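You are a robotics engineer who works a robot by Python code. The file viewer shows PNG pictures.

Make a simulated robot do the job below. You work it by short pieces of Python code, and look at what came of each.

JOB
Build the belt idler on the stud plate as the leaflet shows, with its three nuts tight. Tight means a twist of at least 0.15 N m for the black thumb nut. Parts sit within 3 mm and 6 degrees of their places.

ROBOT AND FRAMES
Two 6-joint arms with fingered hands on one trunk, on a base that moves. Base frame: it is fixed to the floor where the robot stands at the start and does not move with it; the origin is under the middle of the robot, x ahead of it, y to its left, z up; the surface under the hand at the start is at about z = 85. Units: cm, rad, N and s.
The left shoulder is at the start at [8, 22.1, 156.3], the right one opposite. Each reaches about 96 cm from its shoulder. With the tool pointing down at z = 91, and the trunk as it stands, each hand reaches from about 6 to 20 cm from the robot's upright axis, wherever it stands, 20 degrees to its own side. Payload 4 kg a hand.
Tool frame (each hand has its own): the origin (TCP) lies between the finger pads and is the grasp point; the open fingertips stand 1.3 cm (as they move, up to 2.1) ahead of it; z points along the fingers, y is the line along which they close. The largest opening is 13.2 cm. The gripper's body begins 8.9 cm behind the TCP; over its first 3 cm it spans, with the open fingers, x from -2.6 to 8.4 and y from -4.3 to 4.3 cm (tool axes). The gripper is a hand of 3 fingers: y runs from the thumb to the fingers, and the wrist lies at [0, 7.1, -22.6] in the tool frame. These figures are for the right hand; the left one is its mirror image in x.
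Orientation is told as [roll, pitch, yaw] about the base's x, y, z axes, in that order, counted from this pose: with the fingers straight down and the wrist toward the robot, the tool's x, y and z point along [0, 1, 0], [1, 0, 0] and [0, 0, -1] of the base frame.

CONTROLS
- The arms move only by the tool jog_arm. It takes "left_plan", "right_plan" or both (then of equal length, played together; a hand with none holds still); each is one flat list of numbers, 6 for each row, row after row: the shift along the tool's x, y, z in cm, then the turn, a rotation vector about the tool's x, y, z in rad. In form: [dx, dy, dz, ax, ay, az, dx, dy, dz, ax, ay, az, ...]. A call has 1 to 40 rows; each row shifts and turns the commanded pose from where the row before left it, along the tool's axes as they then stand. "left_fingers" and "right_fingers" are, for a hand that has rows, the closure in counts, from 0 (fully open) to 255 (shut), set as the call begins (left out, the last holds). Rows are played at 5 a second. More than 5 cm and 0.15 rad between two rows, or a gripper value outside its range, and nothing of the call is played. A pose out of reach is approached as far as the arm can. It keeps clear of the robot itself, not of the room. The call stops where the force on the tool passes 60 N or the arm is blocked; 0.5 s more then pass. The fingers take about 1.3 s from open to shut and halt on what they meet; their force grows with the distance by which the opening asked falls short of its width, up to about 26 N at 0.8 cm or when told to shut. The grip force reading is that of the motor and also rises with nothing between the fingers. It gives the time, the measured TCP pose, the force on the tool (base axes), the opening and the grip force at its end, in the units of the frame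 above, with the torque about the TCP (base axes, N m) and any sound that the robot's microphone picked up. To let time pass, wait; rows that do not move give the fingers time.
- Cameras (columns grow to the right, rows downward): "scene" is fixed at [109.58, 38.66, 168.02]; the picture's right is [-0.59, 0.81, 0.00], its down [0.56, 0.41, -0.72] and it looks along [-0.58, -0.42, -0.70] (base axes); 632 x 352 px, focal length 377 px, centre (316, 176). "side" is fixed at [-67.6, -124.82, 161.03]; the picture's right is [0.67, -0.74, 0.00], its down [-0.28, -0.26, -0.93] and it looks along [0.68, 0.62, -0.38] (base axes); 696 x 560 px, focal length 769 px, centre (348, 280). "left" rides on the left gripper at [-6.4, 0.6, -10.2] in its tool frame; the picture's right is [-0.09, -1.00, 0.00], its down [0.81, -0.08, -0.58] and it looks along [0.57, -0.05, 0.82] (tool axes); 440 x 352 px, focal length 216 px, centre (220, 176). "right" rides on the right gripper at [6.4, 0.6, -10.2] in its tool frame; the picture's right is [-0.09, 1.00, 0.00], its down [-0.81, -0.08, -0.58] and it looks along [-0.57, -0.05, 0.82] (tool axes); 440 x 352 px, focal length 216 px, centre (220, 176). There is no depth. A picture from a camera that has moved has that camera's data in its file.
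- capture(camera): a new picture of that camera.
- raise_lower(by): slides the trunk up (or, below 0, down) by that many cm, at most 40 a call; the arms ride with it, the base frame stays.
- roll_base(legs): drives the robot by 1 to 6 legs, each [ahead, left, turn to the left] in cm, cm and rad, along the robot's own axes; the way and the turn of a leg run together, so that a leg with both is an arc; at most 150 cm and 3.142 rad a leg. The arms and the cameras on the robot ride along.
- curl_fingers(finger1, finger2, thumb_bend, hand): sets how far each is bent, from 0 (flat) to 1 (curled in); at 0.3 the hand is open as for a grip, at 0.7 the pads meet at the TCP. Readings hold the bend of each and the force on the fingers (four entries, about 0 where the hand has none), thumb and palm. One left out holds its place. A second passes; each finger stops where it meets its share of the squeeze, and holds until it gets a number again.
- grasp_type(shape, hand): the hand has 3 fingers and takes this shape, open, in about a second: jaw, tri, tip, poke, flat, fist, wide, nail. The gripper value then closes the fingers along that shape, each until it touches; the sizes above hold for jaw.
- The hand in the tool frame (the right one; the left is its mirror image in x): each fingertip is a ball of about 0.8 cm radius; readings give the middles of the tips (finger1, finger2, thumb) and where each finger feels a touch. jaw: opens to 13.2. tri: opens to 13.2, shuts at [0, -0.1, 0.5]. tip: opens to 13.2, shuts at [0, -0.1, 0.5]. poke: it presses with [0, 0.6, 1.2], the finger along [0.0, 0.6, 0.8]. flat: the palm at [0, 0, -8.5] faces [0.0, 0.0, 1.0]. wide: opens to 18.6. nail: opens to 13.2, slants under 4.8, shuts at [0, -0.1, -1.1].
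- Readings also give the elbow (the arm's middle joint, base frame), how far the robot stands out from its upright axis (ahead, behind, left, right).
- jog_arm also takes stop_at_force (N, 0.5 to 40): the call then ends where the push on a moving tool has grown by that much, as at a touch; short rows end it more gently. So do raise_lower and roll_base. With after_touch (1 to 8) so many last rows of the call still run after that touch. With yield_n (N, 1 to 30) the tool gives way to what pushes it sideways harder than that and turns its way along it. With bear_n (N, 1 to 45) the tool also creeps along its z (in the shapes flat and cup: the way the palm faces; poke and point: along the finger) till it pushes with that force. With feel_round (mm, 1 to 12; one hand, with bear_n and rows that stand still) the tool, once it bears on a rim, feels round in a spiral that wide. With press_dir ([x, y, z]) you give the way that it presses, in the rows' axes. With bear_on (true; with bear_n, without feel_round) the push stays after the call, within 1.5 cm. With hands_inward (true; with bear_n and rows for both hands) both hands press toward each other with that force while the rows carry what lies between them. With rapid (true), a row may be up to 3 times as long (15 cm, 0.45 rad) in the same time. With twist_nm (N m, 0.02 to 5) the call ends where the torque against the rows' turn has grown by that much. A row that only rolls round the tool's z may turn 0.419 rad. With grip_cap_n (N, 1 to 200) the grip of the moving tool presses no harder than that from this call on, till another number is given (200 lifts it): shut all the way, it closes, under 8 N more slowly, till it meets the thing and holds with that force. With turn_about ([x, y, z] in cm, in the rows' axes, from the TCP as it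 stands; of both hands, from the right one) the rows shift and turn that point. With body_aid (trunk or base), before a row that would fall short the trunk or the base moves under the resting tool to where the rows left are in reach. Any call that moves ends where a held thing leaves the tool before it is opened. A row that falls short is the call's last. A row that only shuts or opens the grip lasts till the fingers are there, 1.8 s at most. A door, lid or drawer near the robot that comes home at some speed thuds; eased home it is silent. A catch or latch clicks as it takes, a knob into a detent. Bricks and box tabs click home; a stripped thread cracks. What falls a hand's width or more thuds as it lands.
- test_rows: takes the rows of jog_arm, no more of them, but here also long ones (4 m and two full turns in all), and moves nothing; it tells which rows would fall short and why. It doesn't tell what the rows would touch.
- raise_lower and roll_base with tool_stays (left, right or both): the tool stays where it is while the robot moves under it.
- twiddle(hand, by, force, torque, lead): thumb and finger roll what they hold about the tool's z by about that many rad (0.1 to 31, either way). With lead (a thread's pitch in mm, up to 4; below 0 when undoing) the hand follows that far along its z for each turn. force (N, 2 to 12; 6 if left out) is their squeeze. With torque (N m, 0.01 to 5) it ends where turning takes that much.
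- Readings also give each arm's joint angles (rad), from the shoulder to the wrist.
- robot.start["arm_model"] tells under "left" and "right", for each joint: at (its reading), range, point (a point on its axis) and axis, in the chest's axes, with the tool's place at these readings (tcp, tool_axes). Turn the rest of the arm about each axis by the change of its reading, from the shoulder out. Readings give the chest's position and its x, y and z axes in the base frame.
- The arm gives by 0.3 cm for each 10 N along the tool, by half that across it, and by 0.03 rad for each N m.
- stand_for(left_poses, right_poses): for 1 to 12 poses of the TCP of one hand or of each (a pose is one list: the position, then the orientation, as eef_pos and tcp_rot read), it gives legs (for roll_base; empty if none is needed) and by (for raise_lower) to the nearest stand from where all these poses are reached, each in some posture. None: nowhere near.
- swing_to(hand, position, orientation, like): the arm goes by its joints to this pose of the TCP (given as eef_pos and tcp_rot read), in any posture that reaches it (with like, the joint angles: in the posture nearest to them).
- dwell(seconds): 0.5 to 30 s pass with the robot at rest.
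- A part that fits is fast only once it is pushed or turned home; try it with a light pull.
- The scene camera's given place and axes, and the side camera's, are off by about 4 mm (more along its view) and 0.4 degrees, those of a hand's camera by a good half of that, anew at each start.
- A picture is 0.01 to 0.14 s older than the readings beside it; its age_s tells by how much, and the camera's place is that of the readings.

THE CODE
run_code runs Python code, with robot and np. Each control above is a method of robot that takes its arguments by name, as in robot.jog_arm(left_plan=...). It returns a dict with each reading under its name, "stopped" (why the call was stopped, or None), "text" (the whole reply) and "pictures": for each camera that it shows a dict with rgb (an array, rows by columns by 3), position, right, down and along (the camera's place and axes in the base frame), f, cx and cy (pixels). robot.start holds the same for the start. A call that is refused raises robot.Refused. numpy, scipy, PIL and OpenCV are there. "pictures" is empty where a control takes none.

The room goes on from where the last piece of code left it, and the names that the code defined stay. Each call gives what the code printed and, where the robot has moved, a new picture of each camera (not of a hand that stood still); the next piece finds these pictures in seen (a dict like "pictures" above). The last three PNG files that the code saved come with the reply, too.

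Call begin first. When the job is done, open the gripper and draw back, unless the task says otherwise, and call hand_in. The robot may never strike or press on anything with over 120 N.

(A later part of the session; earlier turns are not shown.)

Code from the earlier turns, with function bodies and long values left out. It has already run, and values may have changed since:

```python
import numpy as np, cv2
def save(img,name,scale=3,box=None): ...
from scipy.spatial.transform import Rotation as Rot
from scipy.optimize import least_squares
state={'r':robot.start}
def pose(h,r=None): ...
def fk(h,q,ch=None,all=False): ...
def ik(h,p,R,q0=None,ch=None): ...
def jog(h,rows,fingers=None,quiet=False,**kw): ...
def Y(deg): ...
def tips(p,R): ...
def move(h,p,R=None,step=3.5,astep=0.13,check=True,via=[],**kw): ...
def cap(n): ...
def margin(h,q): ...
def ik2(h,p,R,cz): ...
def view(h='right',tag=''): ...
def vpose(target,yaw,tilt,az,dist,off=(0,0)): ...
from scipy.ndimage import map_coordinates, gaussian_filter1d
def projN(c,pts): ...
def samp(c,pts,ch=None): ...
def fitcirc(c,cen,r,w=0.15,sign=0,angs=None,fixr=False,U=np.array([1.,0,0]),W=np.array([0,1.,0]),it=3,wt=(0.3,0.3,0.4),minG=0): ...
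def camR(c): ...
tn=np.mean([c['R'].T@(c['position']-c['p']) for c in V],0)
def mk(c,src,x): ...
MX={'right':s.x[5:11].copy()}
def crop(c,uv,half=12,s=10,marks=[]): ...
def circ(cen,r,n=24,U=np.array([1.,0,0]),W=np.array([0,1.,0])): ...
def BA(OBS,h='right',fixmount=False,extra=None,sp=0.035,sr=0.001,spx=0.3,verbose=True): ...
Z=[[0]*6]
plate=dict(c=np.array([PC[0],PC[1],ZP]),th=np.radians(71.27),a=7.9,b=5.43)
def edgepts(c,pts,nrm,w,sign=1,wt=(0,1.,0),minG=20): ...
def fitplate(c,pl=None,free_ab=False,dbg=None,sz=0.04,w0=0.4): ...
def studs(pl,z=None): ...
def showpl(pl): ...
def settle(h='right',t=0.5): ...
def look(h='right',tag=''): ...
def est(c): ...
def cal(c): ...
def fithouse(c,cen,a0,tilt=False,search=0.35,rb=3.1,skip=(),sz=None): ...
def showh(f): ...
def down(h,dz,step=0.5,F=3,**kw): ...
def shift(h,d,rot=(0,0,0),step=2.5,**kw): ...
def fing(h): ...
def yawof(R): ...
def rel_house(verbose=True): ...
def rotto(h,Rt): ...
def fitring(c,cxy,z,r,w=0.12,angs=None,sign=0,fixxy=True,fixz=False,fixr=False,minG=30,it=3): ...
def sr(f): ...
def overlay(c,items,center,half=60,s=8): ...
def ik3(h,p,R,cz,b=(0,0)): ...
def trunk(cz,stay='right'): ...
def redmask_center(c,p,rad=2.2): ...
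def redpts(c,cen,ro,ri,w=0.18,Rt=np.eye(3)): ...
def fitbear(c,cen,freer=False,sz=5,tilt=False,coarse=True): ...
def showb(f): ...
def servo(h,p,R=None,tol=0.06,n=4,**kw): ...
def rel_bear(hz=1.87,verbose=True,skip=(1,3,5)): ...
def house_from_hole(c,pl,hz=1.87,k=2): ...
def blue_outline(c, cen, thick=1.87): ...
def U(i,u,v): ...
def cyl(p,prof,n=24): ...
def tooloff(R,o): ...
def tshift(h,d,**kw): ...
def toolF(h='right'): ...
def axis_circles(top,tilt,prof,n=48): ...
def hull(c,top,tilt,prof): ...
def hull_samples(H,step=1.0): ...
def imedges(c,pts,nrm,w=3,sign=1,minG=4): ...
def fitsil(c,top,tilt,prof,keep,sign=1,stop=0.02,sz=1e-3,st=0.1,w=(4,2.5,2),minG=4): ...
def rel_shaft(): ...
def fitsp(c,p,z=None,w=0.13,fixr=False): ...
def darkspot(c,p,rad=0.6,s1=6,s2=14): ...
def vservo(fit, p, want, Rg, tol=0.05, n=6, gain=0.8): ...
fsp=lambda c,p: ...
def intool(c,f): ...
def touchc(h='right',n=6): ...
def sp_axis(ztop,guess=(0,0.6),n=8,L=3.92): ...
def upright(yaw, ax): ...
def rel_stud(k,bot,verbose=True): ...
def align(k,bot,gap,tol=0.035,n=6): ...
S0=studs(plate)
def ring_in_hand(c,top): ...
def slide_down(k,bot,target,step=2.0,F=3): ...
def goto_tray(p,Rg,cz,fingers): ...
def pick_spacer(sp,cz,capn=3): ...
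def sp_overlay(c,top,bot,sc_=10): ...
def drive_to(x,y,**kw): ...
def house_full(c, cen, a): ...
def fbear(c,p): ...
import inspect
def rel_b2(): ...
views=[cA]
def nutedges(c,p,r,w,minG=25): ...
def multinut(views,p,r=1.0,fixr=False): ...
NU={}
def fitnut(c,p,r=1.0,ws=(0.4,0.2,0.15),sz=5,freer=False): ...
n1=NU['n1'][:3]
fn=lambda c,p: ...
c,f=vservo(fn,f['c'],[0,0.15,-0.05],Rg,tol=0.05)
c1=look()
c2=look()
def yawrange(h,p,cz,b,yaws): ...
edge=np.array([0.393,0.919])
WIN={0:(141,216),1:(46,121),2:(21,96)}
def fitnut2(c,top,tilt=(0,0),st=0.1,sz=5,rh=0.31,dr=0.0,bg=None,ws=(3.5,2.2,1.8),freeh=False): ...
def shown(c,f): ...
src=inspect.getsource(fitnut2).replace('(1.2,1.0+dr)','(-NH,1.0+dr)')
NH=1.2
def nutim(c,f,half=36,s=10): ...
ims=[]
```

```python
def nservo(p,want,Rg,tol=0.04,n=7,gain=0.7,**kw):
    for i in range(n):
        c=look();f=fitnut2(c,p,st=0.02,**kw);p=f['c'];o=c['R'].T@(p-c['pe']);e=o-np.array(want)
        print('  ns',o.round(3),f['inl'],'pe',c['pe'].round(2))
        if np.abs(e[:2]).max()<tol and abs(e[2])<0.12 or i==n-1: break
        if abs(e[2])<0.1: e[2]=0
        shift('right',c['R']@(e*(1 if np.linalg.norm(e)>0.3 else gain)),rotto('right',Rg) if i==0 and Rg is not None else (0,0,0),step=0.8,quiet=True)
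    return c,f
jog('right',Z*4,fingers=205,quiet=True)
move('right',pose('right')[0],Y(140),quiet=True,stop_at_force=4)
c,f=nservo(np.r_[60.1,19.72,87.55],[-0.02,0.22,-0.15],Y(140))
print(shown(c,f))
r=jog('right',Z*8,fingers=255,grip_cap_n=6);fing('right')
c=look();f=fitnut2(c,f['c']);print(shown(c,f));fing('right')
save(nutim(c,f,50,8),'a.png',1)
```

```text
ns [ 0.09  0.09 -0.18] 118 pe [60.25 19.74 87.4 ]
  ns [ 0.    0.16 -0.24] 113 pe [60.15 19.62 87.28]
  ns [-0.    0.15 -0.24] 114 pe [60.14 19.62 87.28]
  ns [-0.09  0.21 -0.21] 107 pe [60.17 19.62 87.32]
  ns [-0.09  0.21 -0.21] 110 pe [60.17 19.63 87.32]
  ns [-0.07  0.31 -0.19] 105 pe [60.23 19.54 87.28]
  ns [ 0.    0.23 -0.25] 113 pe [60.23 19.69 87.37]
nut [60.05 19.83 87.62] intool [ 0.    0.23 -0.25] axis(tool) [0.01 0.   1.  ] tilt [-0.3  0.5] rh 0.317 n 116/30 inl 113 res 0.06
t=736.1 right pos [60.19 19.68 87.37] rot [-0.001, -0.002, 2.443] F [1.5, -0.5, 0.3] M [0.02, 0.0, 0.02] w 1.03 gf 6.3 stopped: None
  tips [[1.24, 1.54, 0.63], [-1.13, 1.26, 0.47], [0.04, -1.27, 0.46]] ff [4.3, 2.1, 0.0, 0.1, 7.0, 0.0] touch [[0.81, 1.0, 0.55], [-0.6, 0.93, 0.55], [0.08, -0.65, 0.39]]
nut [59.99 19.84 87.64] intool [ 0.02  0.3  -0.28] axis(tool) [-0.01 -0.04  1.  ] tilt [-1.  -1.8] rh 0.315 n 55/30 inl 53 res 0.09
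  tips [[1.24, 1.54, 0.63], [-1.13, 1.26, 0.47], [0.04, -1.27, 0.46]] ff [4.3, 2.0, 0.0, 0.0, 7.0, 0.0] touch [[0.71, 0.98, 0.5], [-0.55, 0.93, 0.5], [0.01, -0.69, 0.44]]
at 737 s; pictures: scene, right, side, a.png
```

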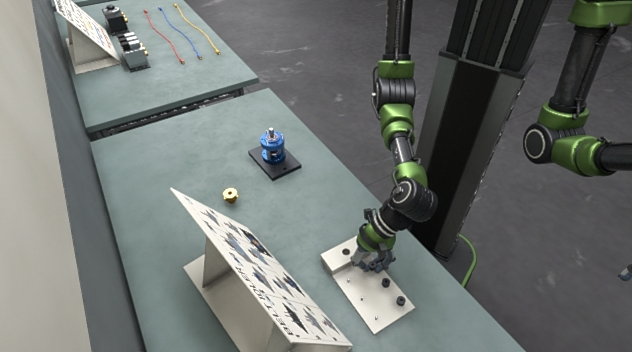

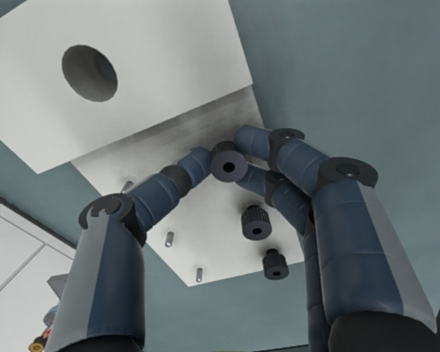

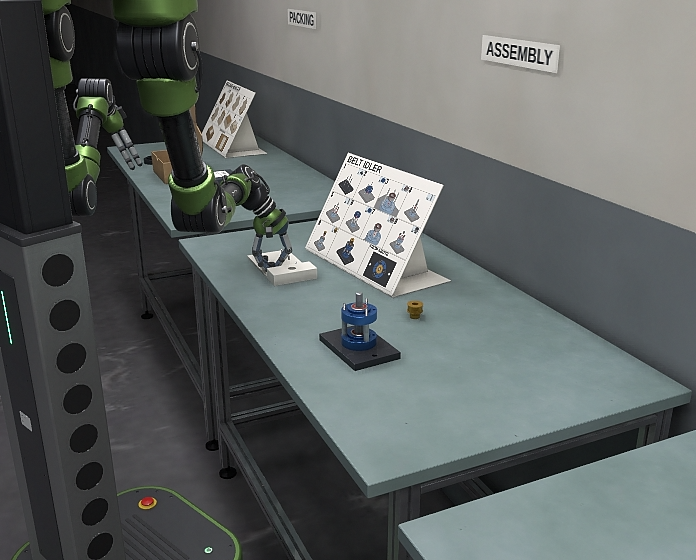

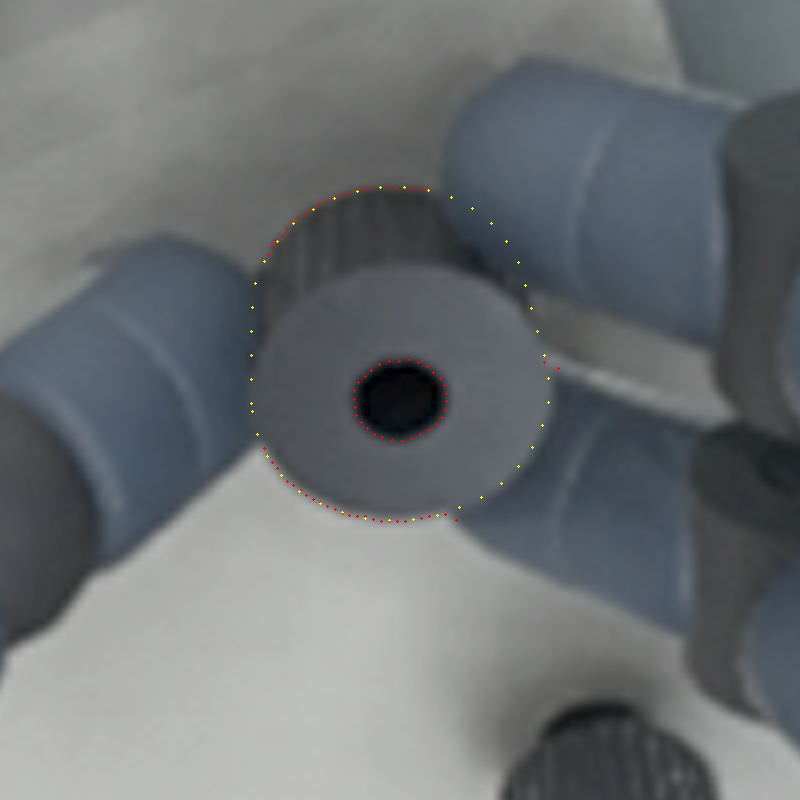

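```python
r=shift('right',[0,0,2.4],step=0.3,stop_at_force=5)
res=[]
for i in range(2):
    c=look();f=fitnut2(c,c['pe']+c['R']@np.array([0.02,0.3,-0.28]));print(shown(c,f));fing('right')
save(nutim(c,f,50,8),'a.png',1)
```

```text
t=739.0 right pos [60.38 19.8  89.85] rot [-0.001, -0.002, 2.443] F [-0.3, -0.5, -0.1] M [0.02, 0.0, -0.02] w 1.02 gf 6.1 stopped: None
nut [60.07 19.84 90.01] intool [ 0.02  0.32 -0.27] axis(tool) [-0.02 -0.04  1.  ] tilt [-0.3 -2.2] rh 0.321 n 65/30 inl 60 res 0.08
  tips [[1.24, 1.54, 0.63], [-1.13, 1.26, 0.47], [0.04, -1.27, 0.46]] ff [4.7, 2.5, 0.1, 0.0, 6.6, 0.1] touch [[0.77, 0.98, 0.49], [-0.55, 0.86, 0.47], [-0.04, -0.61, 0.36]]
nut [60.07 19.82 90.02] intool [ 0.03  0.31 -0.29] axis(tool) [-0.02 -0.03  1.  ] tilt [-0.  -1.7] rh 0.319 n 63/30 inl 59 res 0.08
  tips [[1.24, 1.54, 0.63], [-1.13, 1.26, 0.47], [0.04, -1.27, 0.46]] ff [4.7, 2.3, 0.0, 0.0, 6.3, 0.0] touch [[0.83, 1.0, 0.48], [-0.61, 0.87, 0.55], [0.15, -0.7, 0.34]]
at 740 s; pictures: scene, right, side, a.png
```

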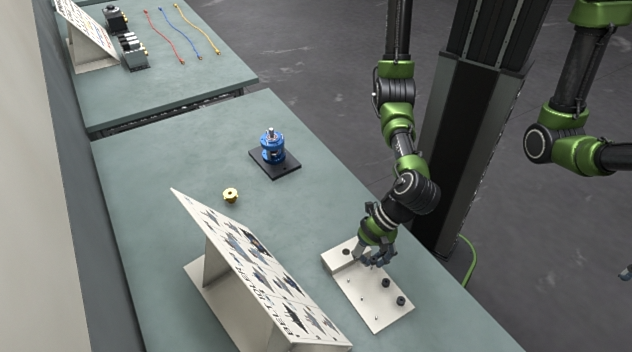

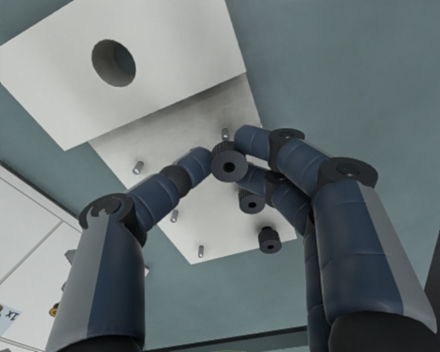

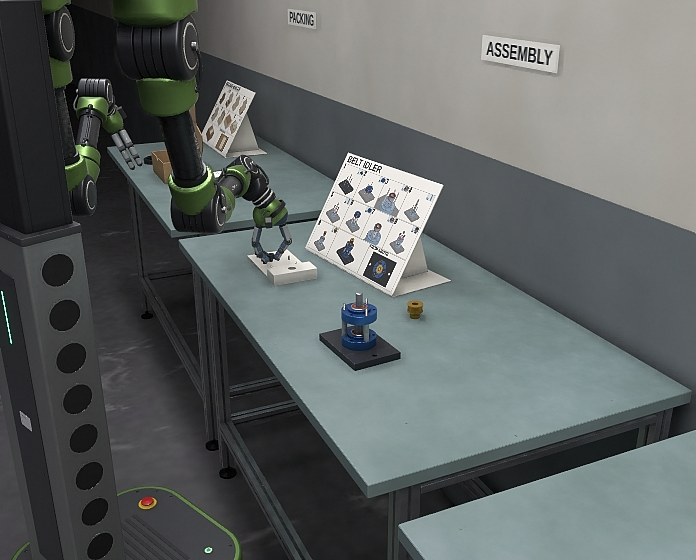

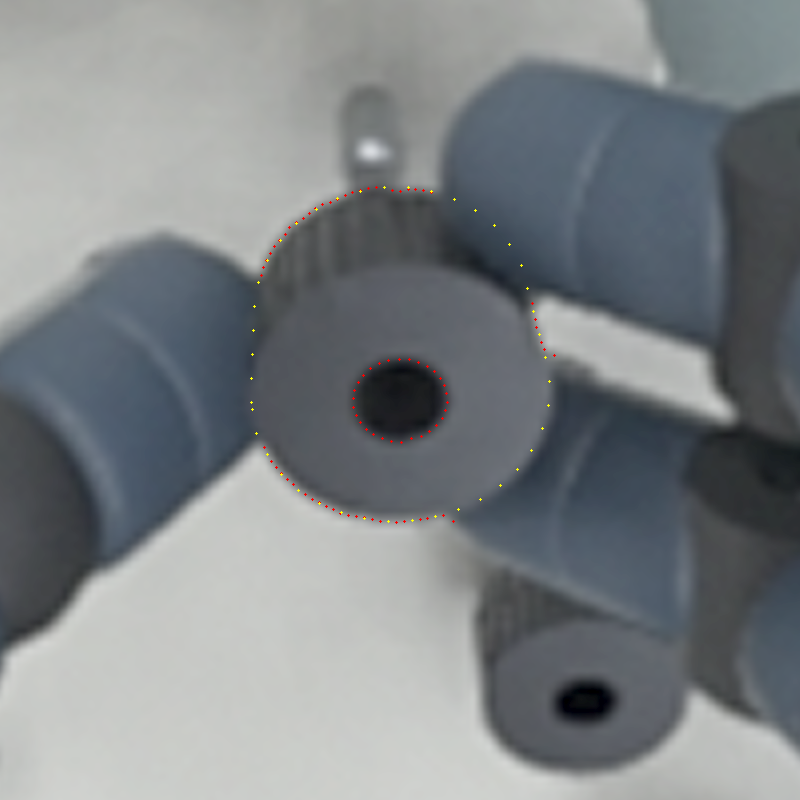

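```python
ntop=np.array([0.025,0.315,-0.28]);nax=np.array([-0.02,-0.035,1.0]);nax/=np.linalg.norm(nax);nbot=ntop+2.0*nax
move('right',[60,8,101],Y(140),via=[([59.5,18,97],Y(140))],quiet=True)
trunk(158)
Rn=upright(116,nax)
tgt=np.r_[S0[1][:2],95.71+3.0]-Rn@nbot
move('right',tgt,Rn,via=[([52,-14,104],Y(120)),(np.r_[tgt[:2],103],Rn)],stop_at_force=None) if False else None
move('right',np.r_[tgt[:2],103],Rn,via=[([52,-14,104],Y(120))],quiet=True)
move('right',tgt,Rn,step=1.0,stop_at_force=4)
c,d,pl=rel_stud(1,nbot)
save(c,'a.png',2.5);print(state['r']['right_joint angles'],state['r']['right_elbow'])
```

```text
chest [6.71, 17.85, 157.88] elbow [22.86, -0.85, 121.08] stopped None
t=749.6 right pos [ 45.83 -26.74 100.59] rot [0.022, -0.038, 2.025] F [0.1, 0.3, -0.2] M [0.02, 0.02, 0.04] w 1.03 gf 5.8 stopped: None
Traceback (most recent call last):
  File "code120", line 9, in <module>
    c,d,pl=rel_stud(1,nbot)
           ~~~~~~~~^^^^^^^^
  File "code67", line 7, in rel_stud
    c=look();pl=fitplate(c);S_=studs(pl)[k];b=c['pe']+c['R']@bot;d=S_-b
                               ~~~~~^^^^
  File "code28", line 39, in studs
    a=pl['th']+np.radians([180,-60,60]);z=pl['c'][2]+(95.71-ZP) if z is None else z
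      ~~^^^^^^
TypeError: 'NoneType' object is not subscriptable
at 750 s; pictures: scene, right, left, side
```

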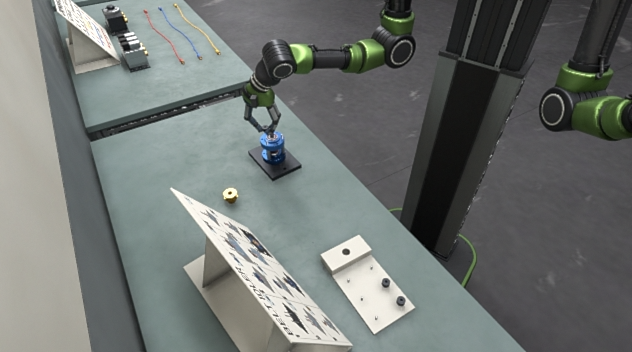

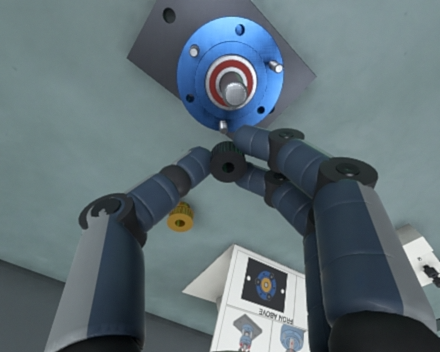

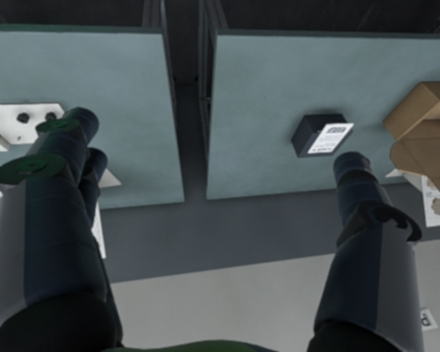

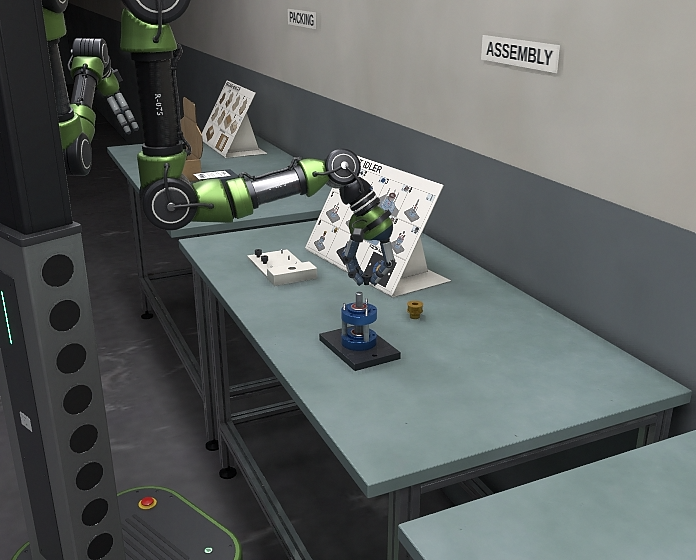

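```python
c=look();print(c['pe'],c['p'],plate)
def plout(pl):
    th=pl['th'];u=np.array([np.cos(th),np.sin(th),0]);v=np.array([-u[1],u[0],0]);t=np.linspace(-1,1,25)[:,None]
    return np.vstack([pl['c']+s*pl['a']*u+t*pl['b']*v for s in (1,-1)]+[pl['c']+s*pl['b']*v+t*pl['a']*u for s in (1,-1)])
im=crop(c,(220,100),110,5,[(projN(c,plout(plate)),(255,255,0)),(projN(c,studs(plate)),(255,0,0))])
save(im,'a.png',1)
print(c['rgb'][40,110],c['rgb'][50,150],c['rgb'][75,300],c['rgb'][75,330])
```

```text
[ 45.78 -26.68 100.59] [ 45.82 -26.74 100.58] {'c': array([ 42.61, -27.1 ,  86.52]), 'th': np.float64(1.2438961578963585), 'a': 7.945, 'b': 5.46}
[106 123 123] [61 65 71] [101 106 117] [119 138 139]
at 751 s; pictures: scene, side, a.png
```

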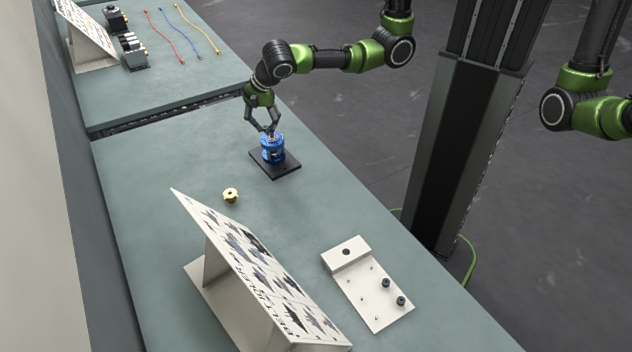

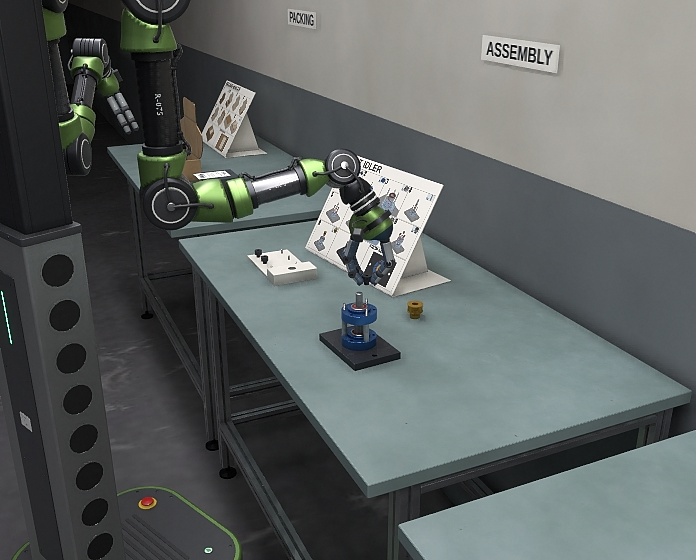

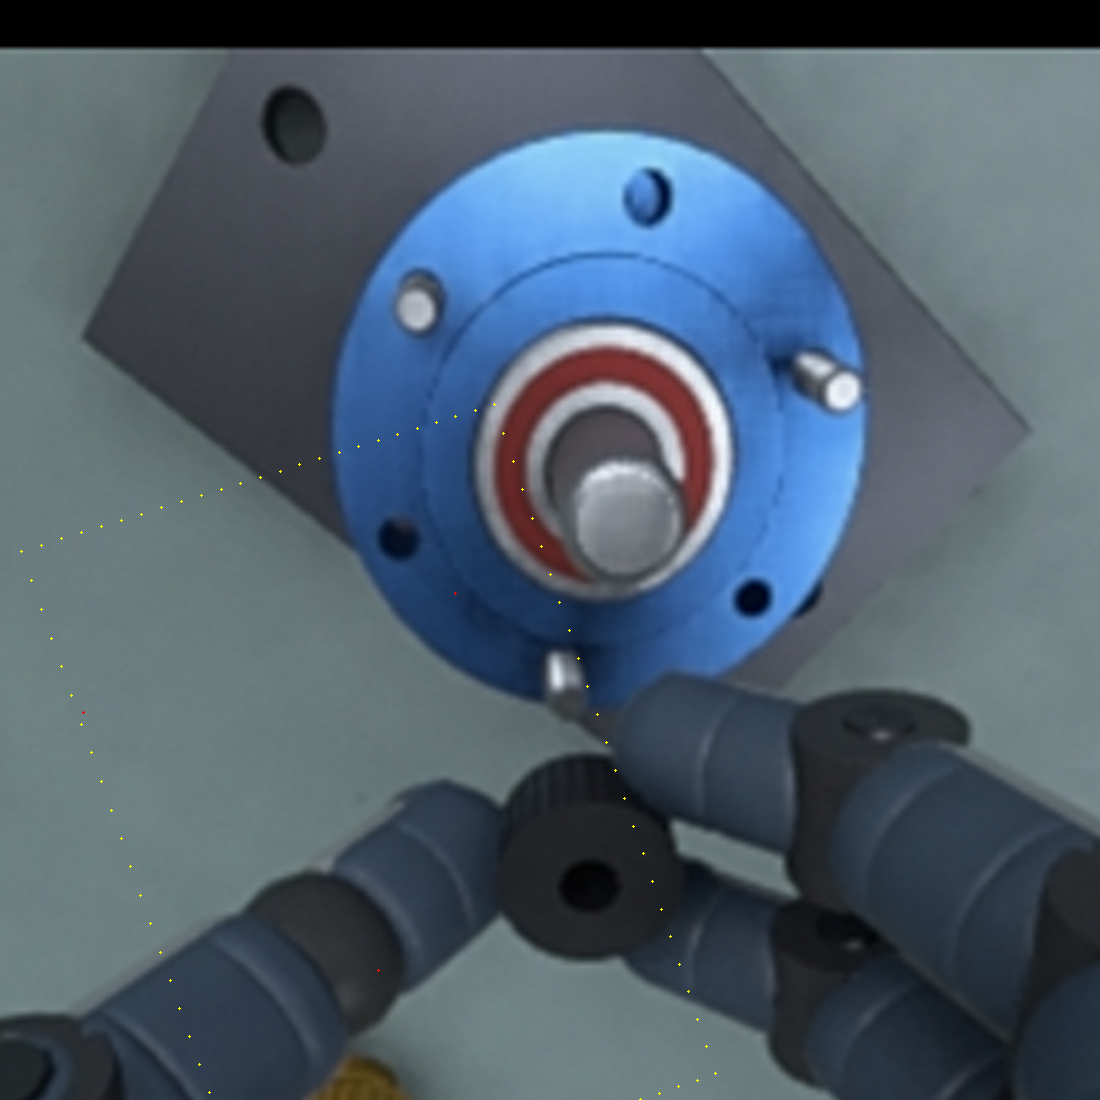

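```python
Rnut=Rn.copy()
cc=views[1];Rn=cc['R'].T@np.stack([cc['right'],cc['down'],cc['along']],1)@Rot.from_rotvec(MX['right'][3:6]).as_matrix().T
cc=c1;print(np.abs(Rn-cc['R'].T@np.stack([cc['right'],cc['down'],cc['along']],1)@Rot.from_rotvec(MX['right'][3:6]).as_matrix().T).max())
_RN_BACKUP=Rn.copy();_TN_BACKUP=tn.copy()
c,d,pl=rel_stud(1,nbot)
f=fitnut2(c,c['pe']+c['R']@ntop,tilt=(0,0));print(shown(c,f))
im=crop(c,(220,100),110,5,[(projN(c,plout(pl)),(255,255,0))]+[(projN(c,circ(s_,0.3,12)),(255,0,0)) for s_ in studs(pl)])
save(im,'a.png',1);print(state['r']['right_joint angles'],state['r']['right_elbow'])
```

```text
3.3306690738754696e-16
c=[42.62, -27.057, 86.652] th=71.33 a=7.945 b=5.460 n=[18, 26, 35, 37] res=0.006 need [ 0.03 -0.04] gap 3.04
nut [ 45.68 -26.44 100.85] intool [-0.01  0.27 -0.26] axis(tool) [-0.01 -0.02  1.  ] tilt [0.6 1. ] rh 0.327 n 60/30 inl 58 res 0.07
[0.51, -0.124, 0.0, 1.897, -0.391, -1.236, -2.52] [13.46, -3.66, 120.25]
at 751 s; pictures: scene, side, a.png
```

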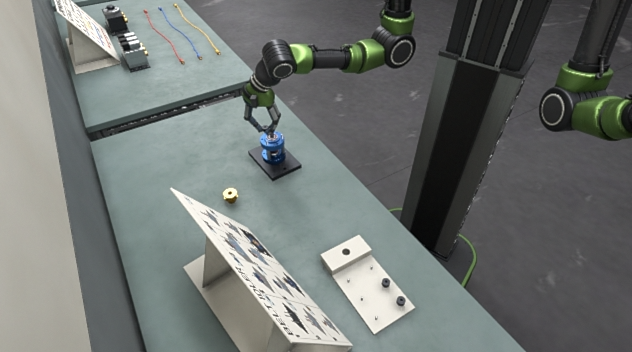

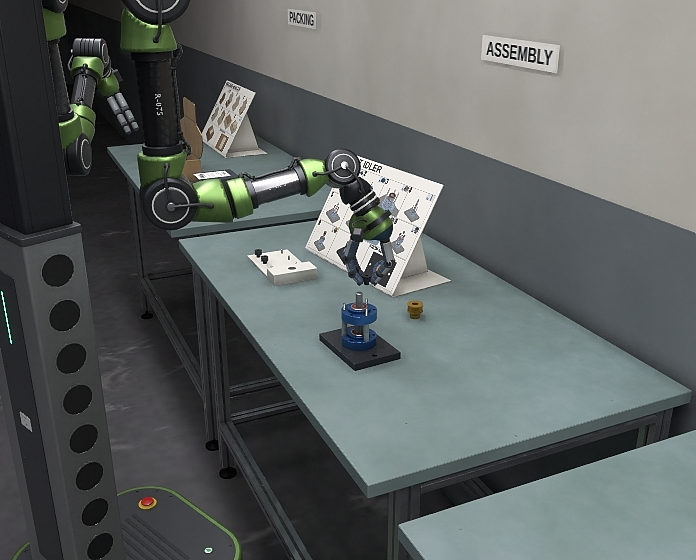

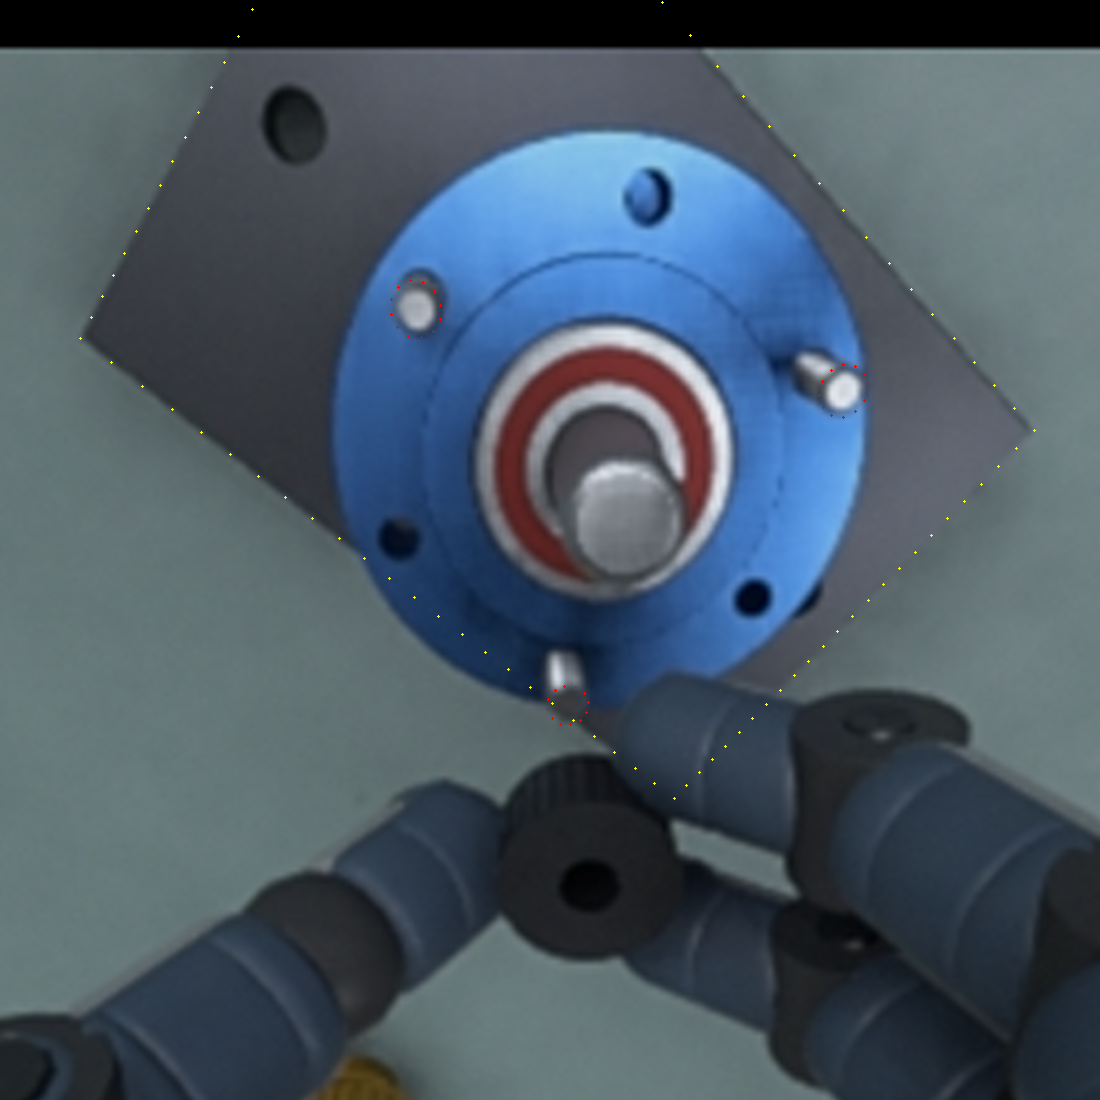

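```python
nax=np.array([-0.015,-0.027,1.0]);nax/=np.linalg.norm(nax);nbot=np.array([-0.02,0.24,1.73])
def yaw(): return np.degrees(state['r']['right_tcp_rot'][2])%360
def turn(deg,about,ax=(0,0,1),dz=0,astep=0.14,quiet=True,extra=0,**kw):
    n=int(np.ceil(abs(np.radians(deg))/astep));ax=np.array(ax,float)
    rows=[np.r_[ax*dz/n,ax*np.radians(deg)/n]]*n+Z*extra
    return jog('right',rows,quiet=quiet,turn_about=[float(x) for x in about],**kw)
for dg in (22,22,22,-22,-22,-22):
    turn(dg,nbot,nax)
    print('yaw',round(yaw(),1),'axis',(pose('right')[1]@nax).round(3),end=' ');c,d,pl=rel_stud(1,nbot)
print(state['r']['right_joint angles'])
```

```text
yaw 94.2 axis [-0.01  0.01 -1.  ] c=[42.662, -27.129, 86.568] th=71.40 a=7.945 b=5.460 n=[41, 41, 28, 20] res=0.010 need [ 0.03 -0.  ] gap 3.13
yaw 71.9 axis [-0.01  0.01 -1.  ] c=[42.537, -27.051, 86.582] th=71.22 a=7.945 b=5.460 n=[51, 52, 40, 31] res=0.012 need [-0.    0.01] gap 3.15
yaw 50.2 axis [-0.01  0.01 -1.  ] c=[42.6, -27.111, 86.644] th=71.25 a=7.945 b=5.460 n=[42, 50, 48, 35] res=0.007 need [0.03 0.  ] gap 3.11
yaw 72.0 axis [-0.01  0.   -1.  ] c=[42.479, -27.118, 86.477] th=71.18 a=7.945 b=5.460 n=[50, 52, 36, 29] res=0.011 need [ 0.05 -0.06] gap 3.14
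yaw 94.0 axis [-0.01  0.01 -1.  ] c=[42.654, -27.124, 86.615] th=71.19 a=7.945 b=5.460 n=[39, 42, 26, 20] res=0.009 need [ 0.15 -0.03] gap 3.19
yaw 115.9 axis [-0.01  0.01 -1.  ] c=[42.648, -27.088, 86.482] th=71.30 a=7.945 b=5.460 n=[20, 27, 33, 37] res=0.005 need [ 0.09 -0.02] gap 3.15
[0.51, -0.124, 0.0, 1.901, -0.391, -1.241, -2.522]
at 761 s; pictures: scene, side
```

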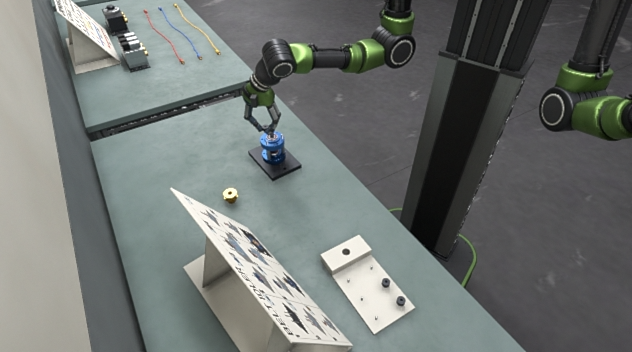

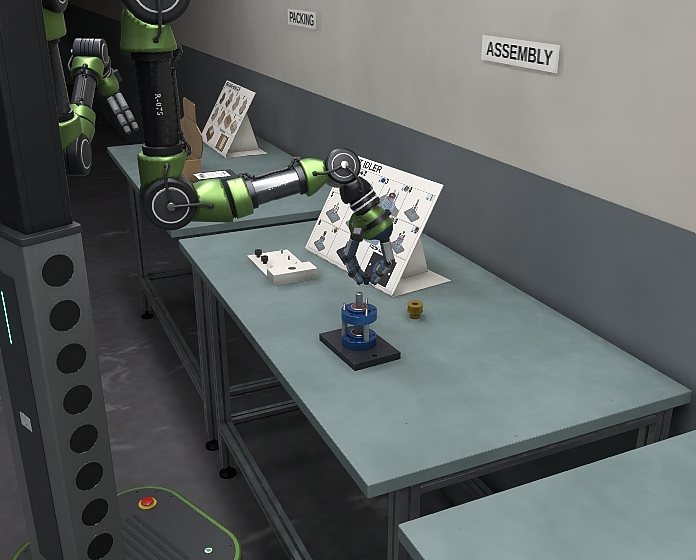

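```python
Rnut=upright(116,nax)
shift('right',[0.05,-0.02,-1.8],rotto('right',Rnut),step=0.5,stop_at_force=3)
c,d,pl=align(1,nbot,0.3,tol=0.03)
print((pose('right')[1]@nax).round(3))
s=cap('side');im2=crop(s,projN(s,S0[1]),25,16)
save(np.hstack([crop(c,(225,140),80,5),im2]),'a.png',1)
```

```text
t=762.7 right pos [ 45.72 -26.79  98.84] rot [0.014, -0.026, 2.033] F [0.0, 0.0, -0.6] M [-0.01, 0.01, 0.02] w 1.03 gf 5.8 stopped: None
c=[42.625, -27.096, 86.591] th=71.29 a=7.945 b=5.460 n=[16, 25, 27, 28] res=0.004 need [0.03 0.04] gap 1.32
c=[42.571, -27.024, 86.526] th=71.26 a=7.945 b=5.460 n=[13, 23, 31, 26] res=0.005 need [-0.04 -0.04] gap 0.34
c=[42.571, -27.023, 86.525] th=71.25 a=7.945 b=5.460 n=[11, 24, 28, 26] res=0.005 need [-0.04 -0.04] gap 0.34
c=[42.57, -27.016, 86.533] th=71.22 a=7.945 b=5.460 n=[11, 24, 25, 26] res=0.004 need [-0.04 -0.03] gap 0.34
c=[42.645, -27.091, 86.547] th=71.27 a=7.945 b=5.460 n=[19, 24, 35, 26] res=0.006 need [0.03 0.06] gap 0.29
c=[42.625, -27.128, 86.512] th=71.26 a=7.945 b=5.460 n=[16, 23, 21, 27] res=0.005 need [-0.08  0.04] gap 0.34
[ 0. -0. -1.]
at 769 s; pictures: scene, right, side, a.png
```

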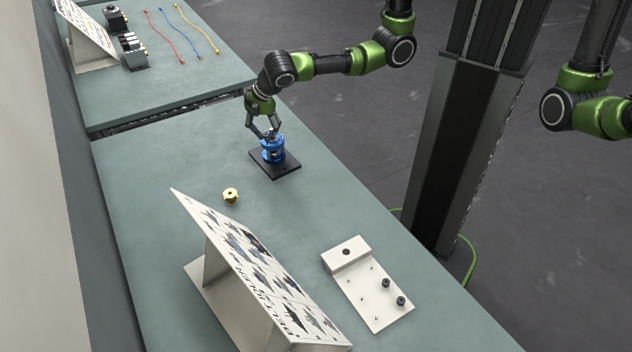

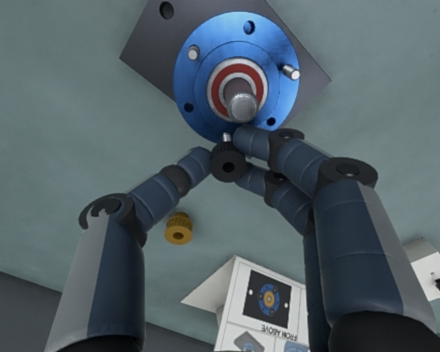

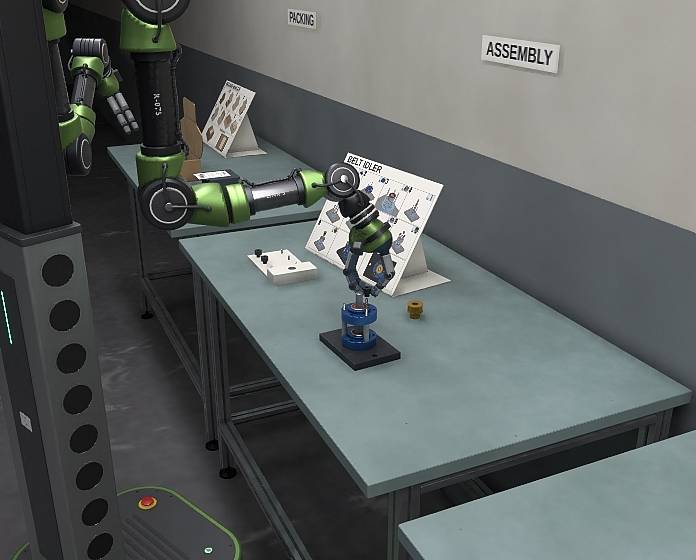

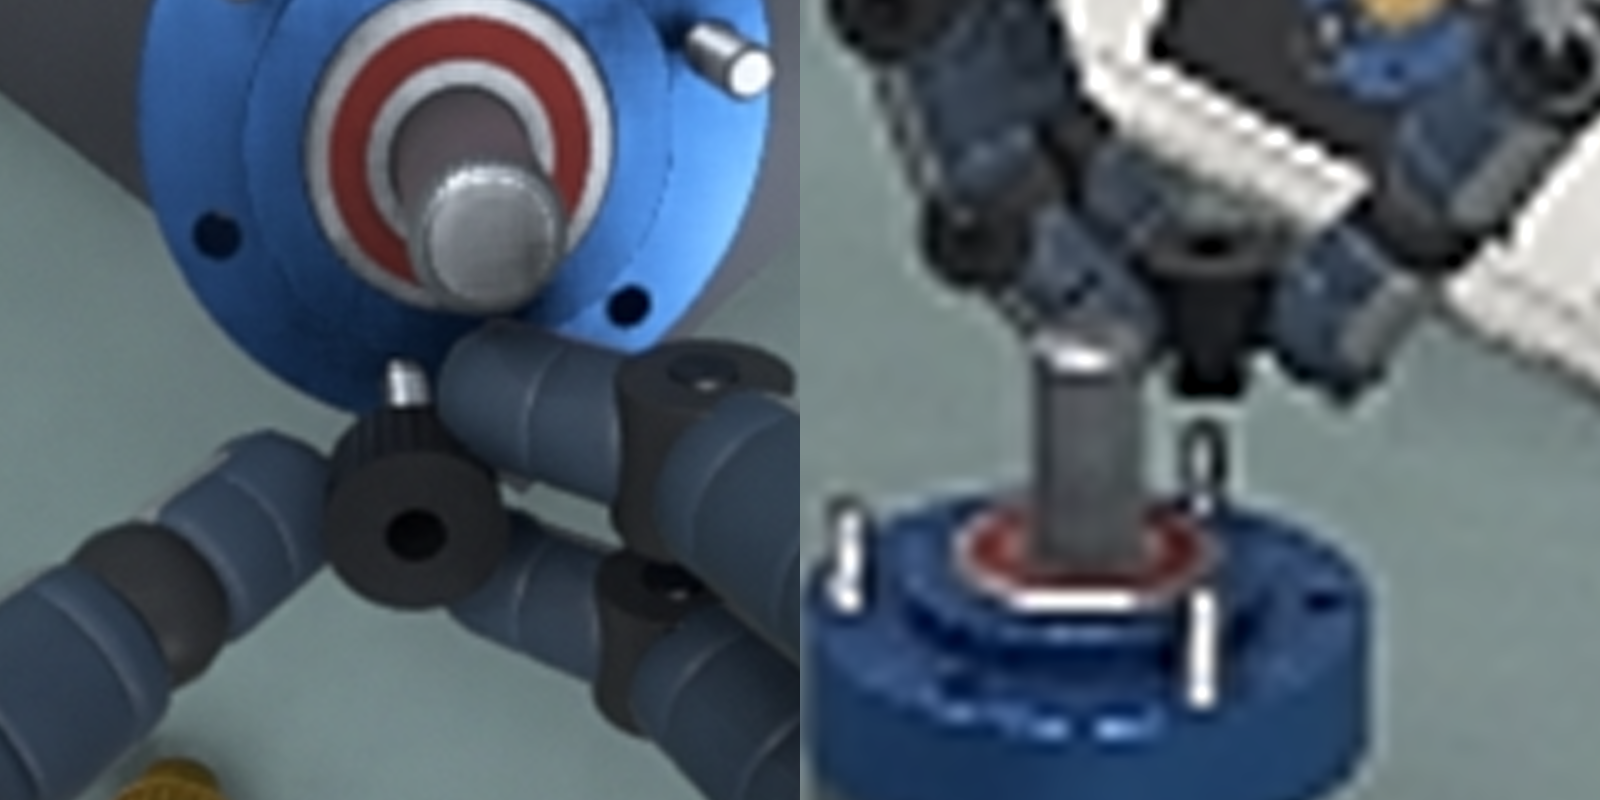

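```python
for i in range(4):
    shift('right',[d[0]*0.4,d[1]*0.4,-0.05],quiet=True,stop_at_force=3)
    c,d,pl=rel_stud(1,nbot)
    if np.linalg.norm(d[:2])<0.05: break
r=shift('right',[0,0,-0.7],step=0.06,stop_at_force=2.0)
c,d,pl=rel_stud(1,nbot);print(state['r']['right_mean force']);fing('right')
f=fitnut2(c,c['pe']+c['R']@ntop,tilt=(0,0));print(shown(c,f))
s=cap('side');im2=crop(s,projN(s,S0[1]),25,16)
save(np.hstack([crop(c,(225,140),80,5),im2]),'a.png',1)
```

```text
c=[42.634, -27.116, 86.506] th=71.25 a=7.945 b=5.460 n=[15, 24, 29, 27] res=0.004 need [-0.03 -0.01] gap 0.28
t=773.1 right pos [ 45.84 -26.67  97.25] rot [0.014, -0.027, 2.032] F [-0.4, 0.3, -0.7] M [-0.02, -0.01, -0.01] w 1.04 gf 6.6 stopped: stopped in row 12 (right hand): the force on the tool changed by as much as was asked; the commanded pose now lies on the row's line, as far along as the tool got
c=[42.604, -27.032, 86.572] th=71.31 a=7.945 b=5.460 n=[11, 24, 28, 25] res=0.005 need [ 0.04 -0.06] gap -0.33
[0.53, 0.05, 0.45]
  tips [[1.19, 1.4, 0.53], [-1.19, 1.28, 0.4], [0.04, -1.27, 0.46]] ff [4.4, 2.9, 0.1, 0.0, 6.5, 0.0] touch [[0.83, 1.09, 0.54], [-0.65, 0.86, 0.53], [0.12, -0.65, 0.35]]
nut [ 44.95 -26.72  98.59] intool [ 0.78  0.29 -1.42] axis(tool) [0.06 0.15 0.99] tilt [7.4 8.3] rh 0.298 n 37/30 inl 20 res 0.23
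at 774 s; pictures: scene, right, side, a.png
```

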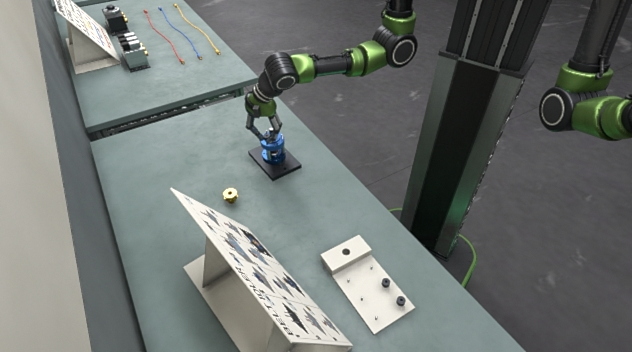

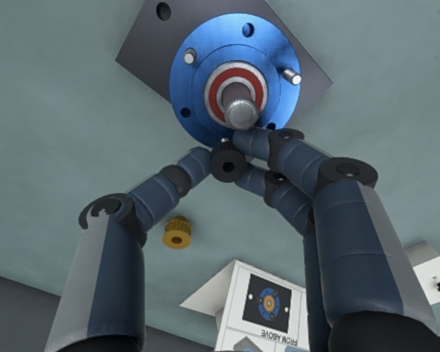

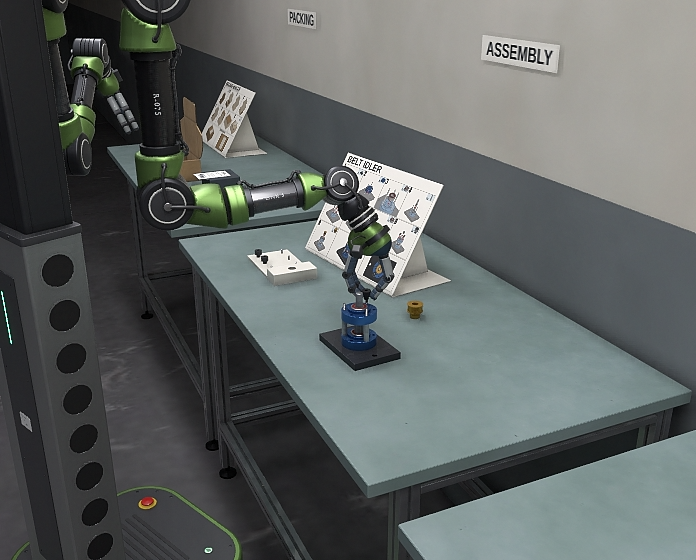

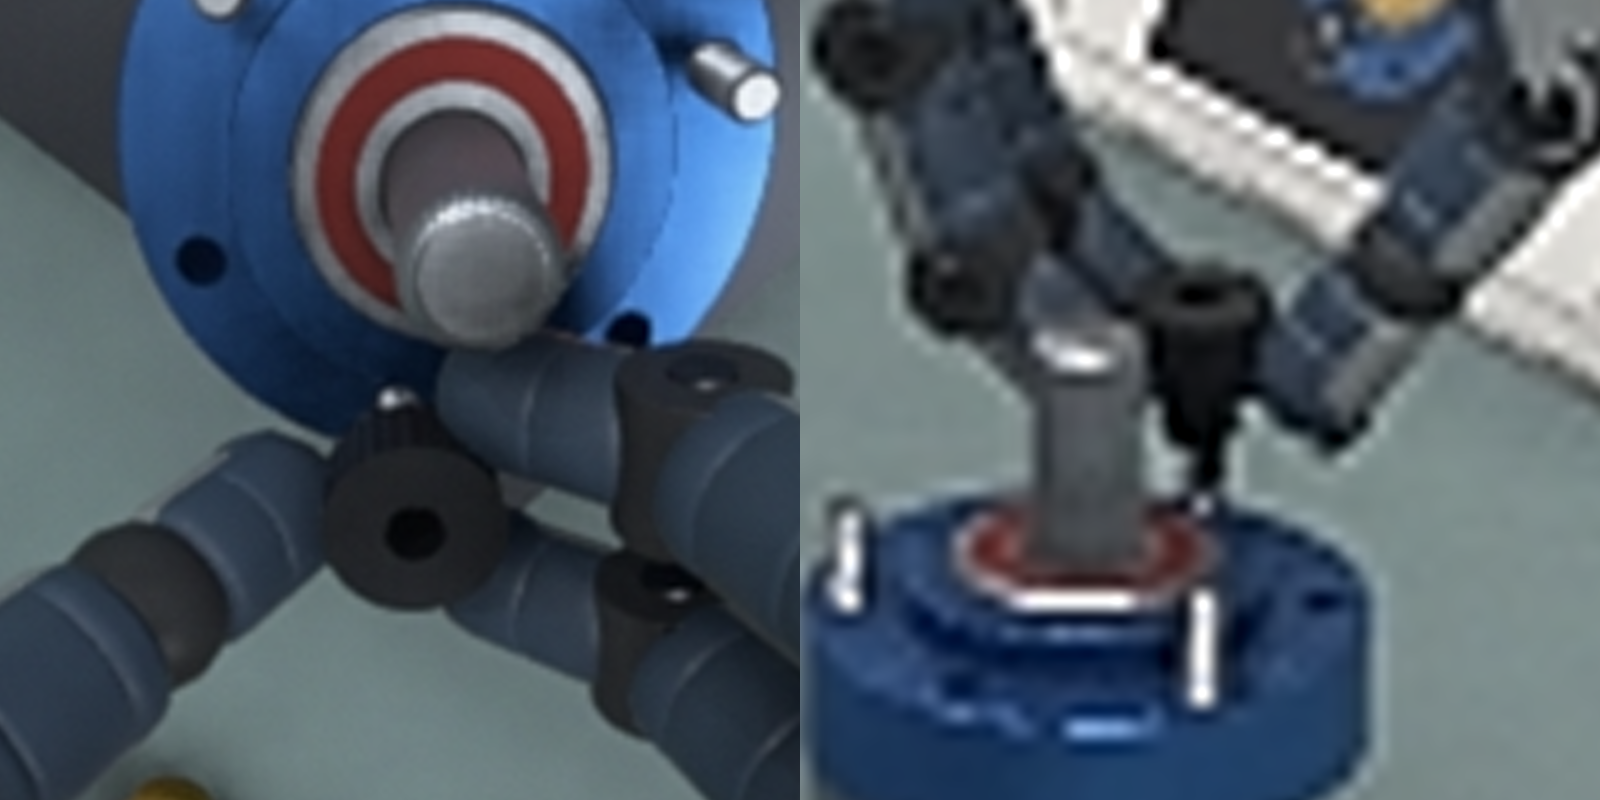

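```python
r=jog('right',Z*8,bear_n=2.0);print(r['text'].split('\n')[-3:], r.get('right_mean force'))
c,d,pl=rel_stud(1,nbot);print(state['r']['right_mean force']);fing('right')
s=cap('side');im2=crop(s,projN(s,S0[1]),25,16)
save(np.hstack([(255*(crop(c,(225,150),40,10)/255.)**0.6).astype(np.uint8),im2]),'a.png',1)
```

```text
t=775.5 right pos [ 45.7  -26.76  97.13] rot [0.016, -0.025, 2.032] F [0.3, -0.3, 1.1] M [0.0, -0.03, 0.02] w 1.04 gf 6.0 stopped: None
['stands out: [49.2, 29.0, 60.1, 49.8]', 'chest position: [6.62, 17.66, 157.89]', 'chest axes: [[1.0, -0.0069, -0.0014], [0.0069, 1.0, -0.0004], [0.0014, 0.0004, 1.0]]'] [1.12, -0.64, 1.32]
c=[42.545, -27.102, 86.536] th=71.34 a=7.945 b=5.460 n=[11, 24, 25, 25] res=0.004 need [ 0.02 -0.07] gap -0.36
[0.75, -0.49, 1.67]
  tips [[1.19, 1.4, 0.53], [-1.19, 1.28, 0.4], [0.04, -1.27, 0.46]] ff [4.6, 3.1, 0.0, 0.0, 6.6, 0.0] touch [[0.85, 0.97, 0.47], [-0.59, 0.96, 0.5], [0.07, -0.76, 0.33]]
at 776 s; pictures: scene, side, a.png
```

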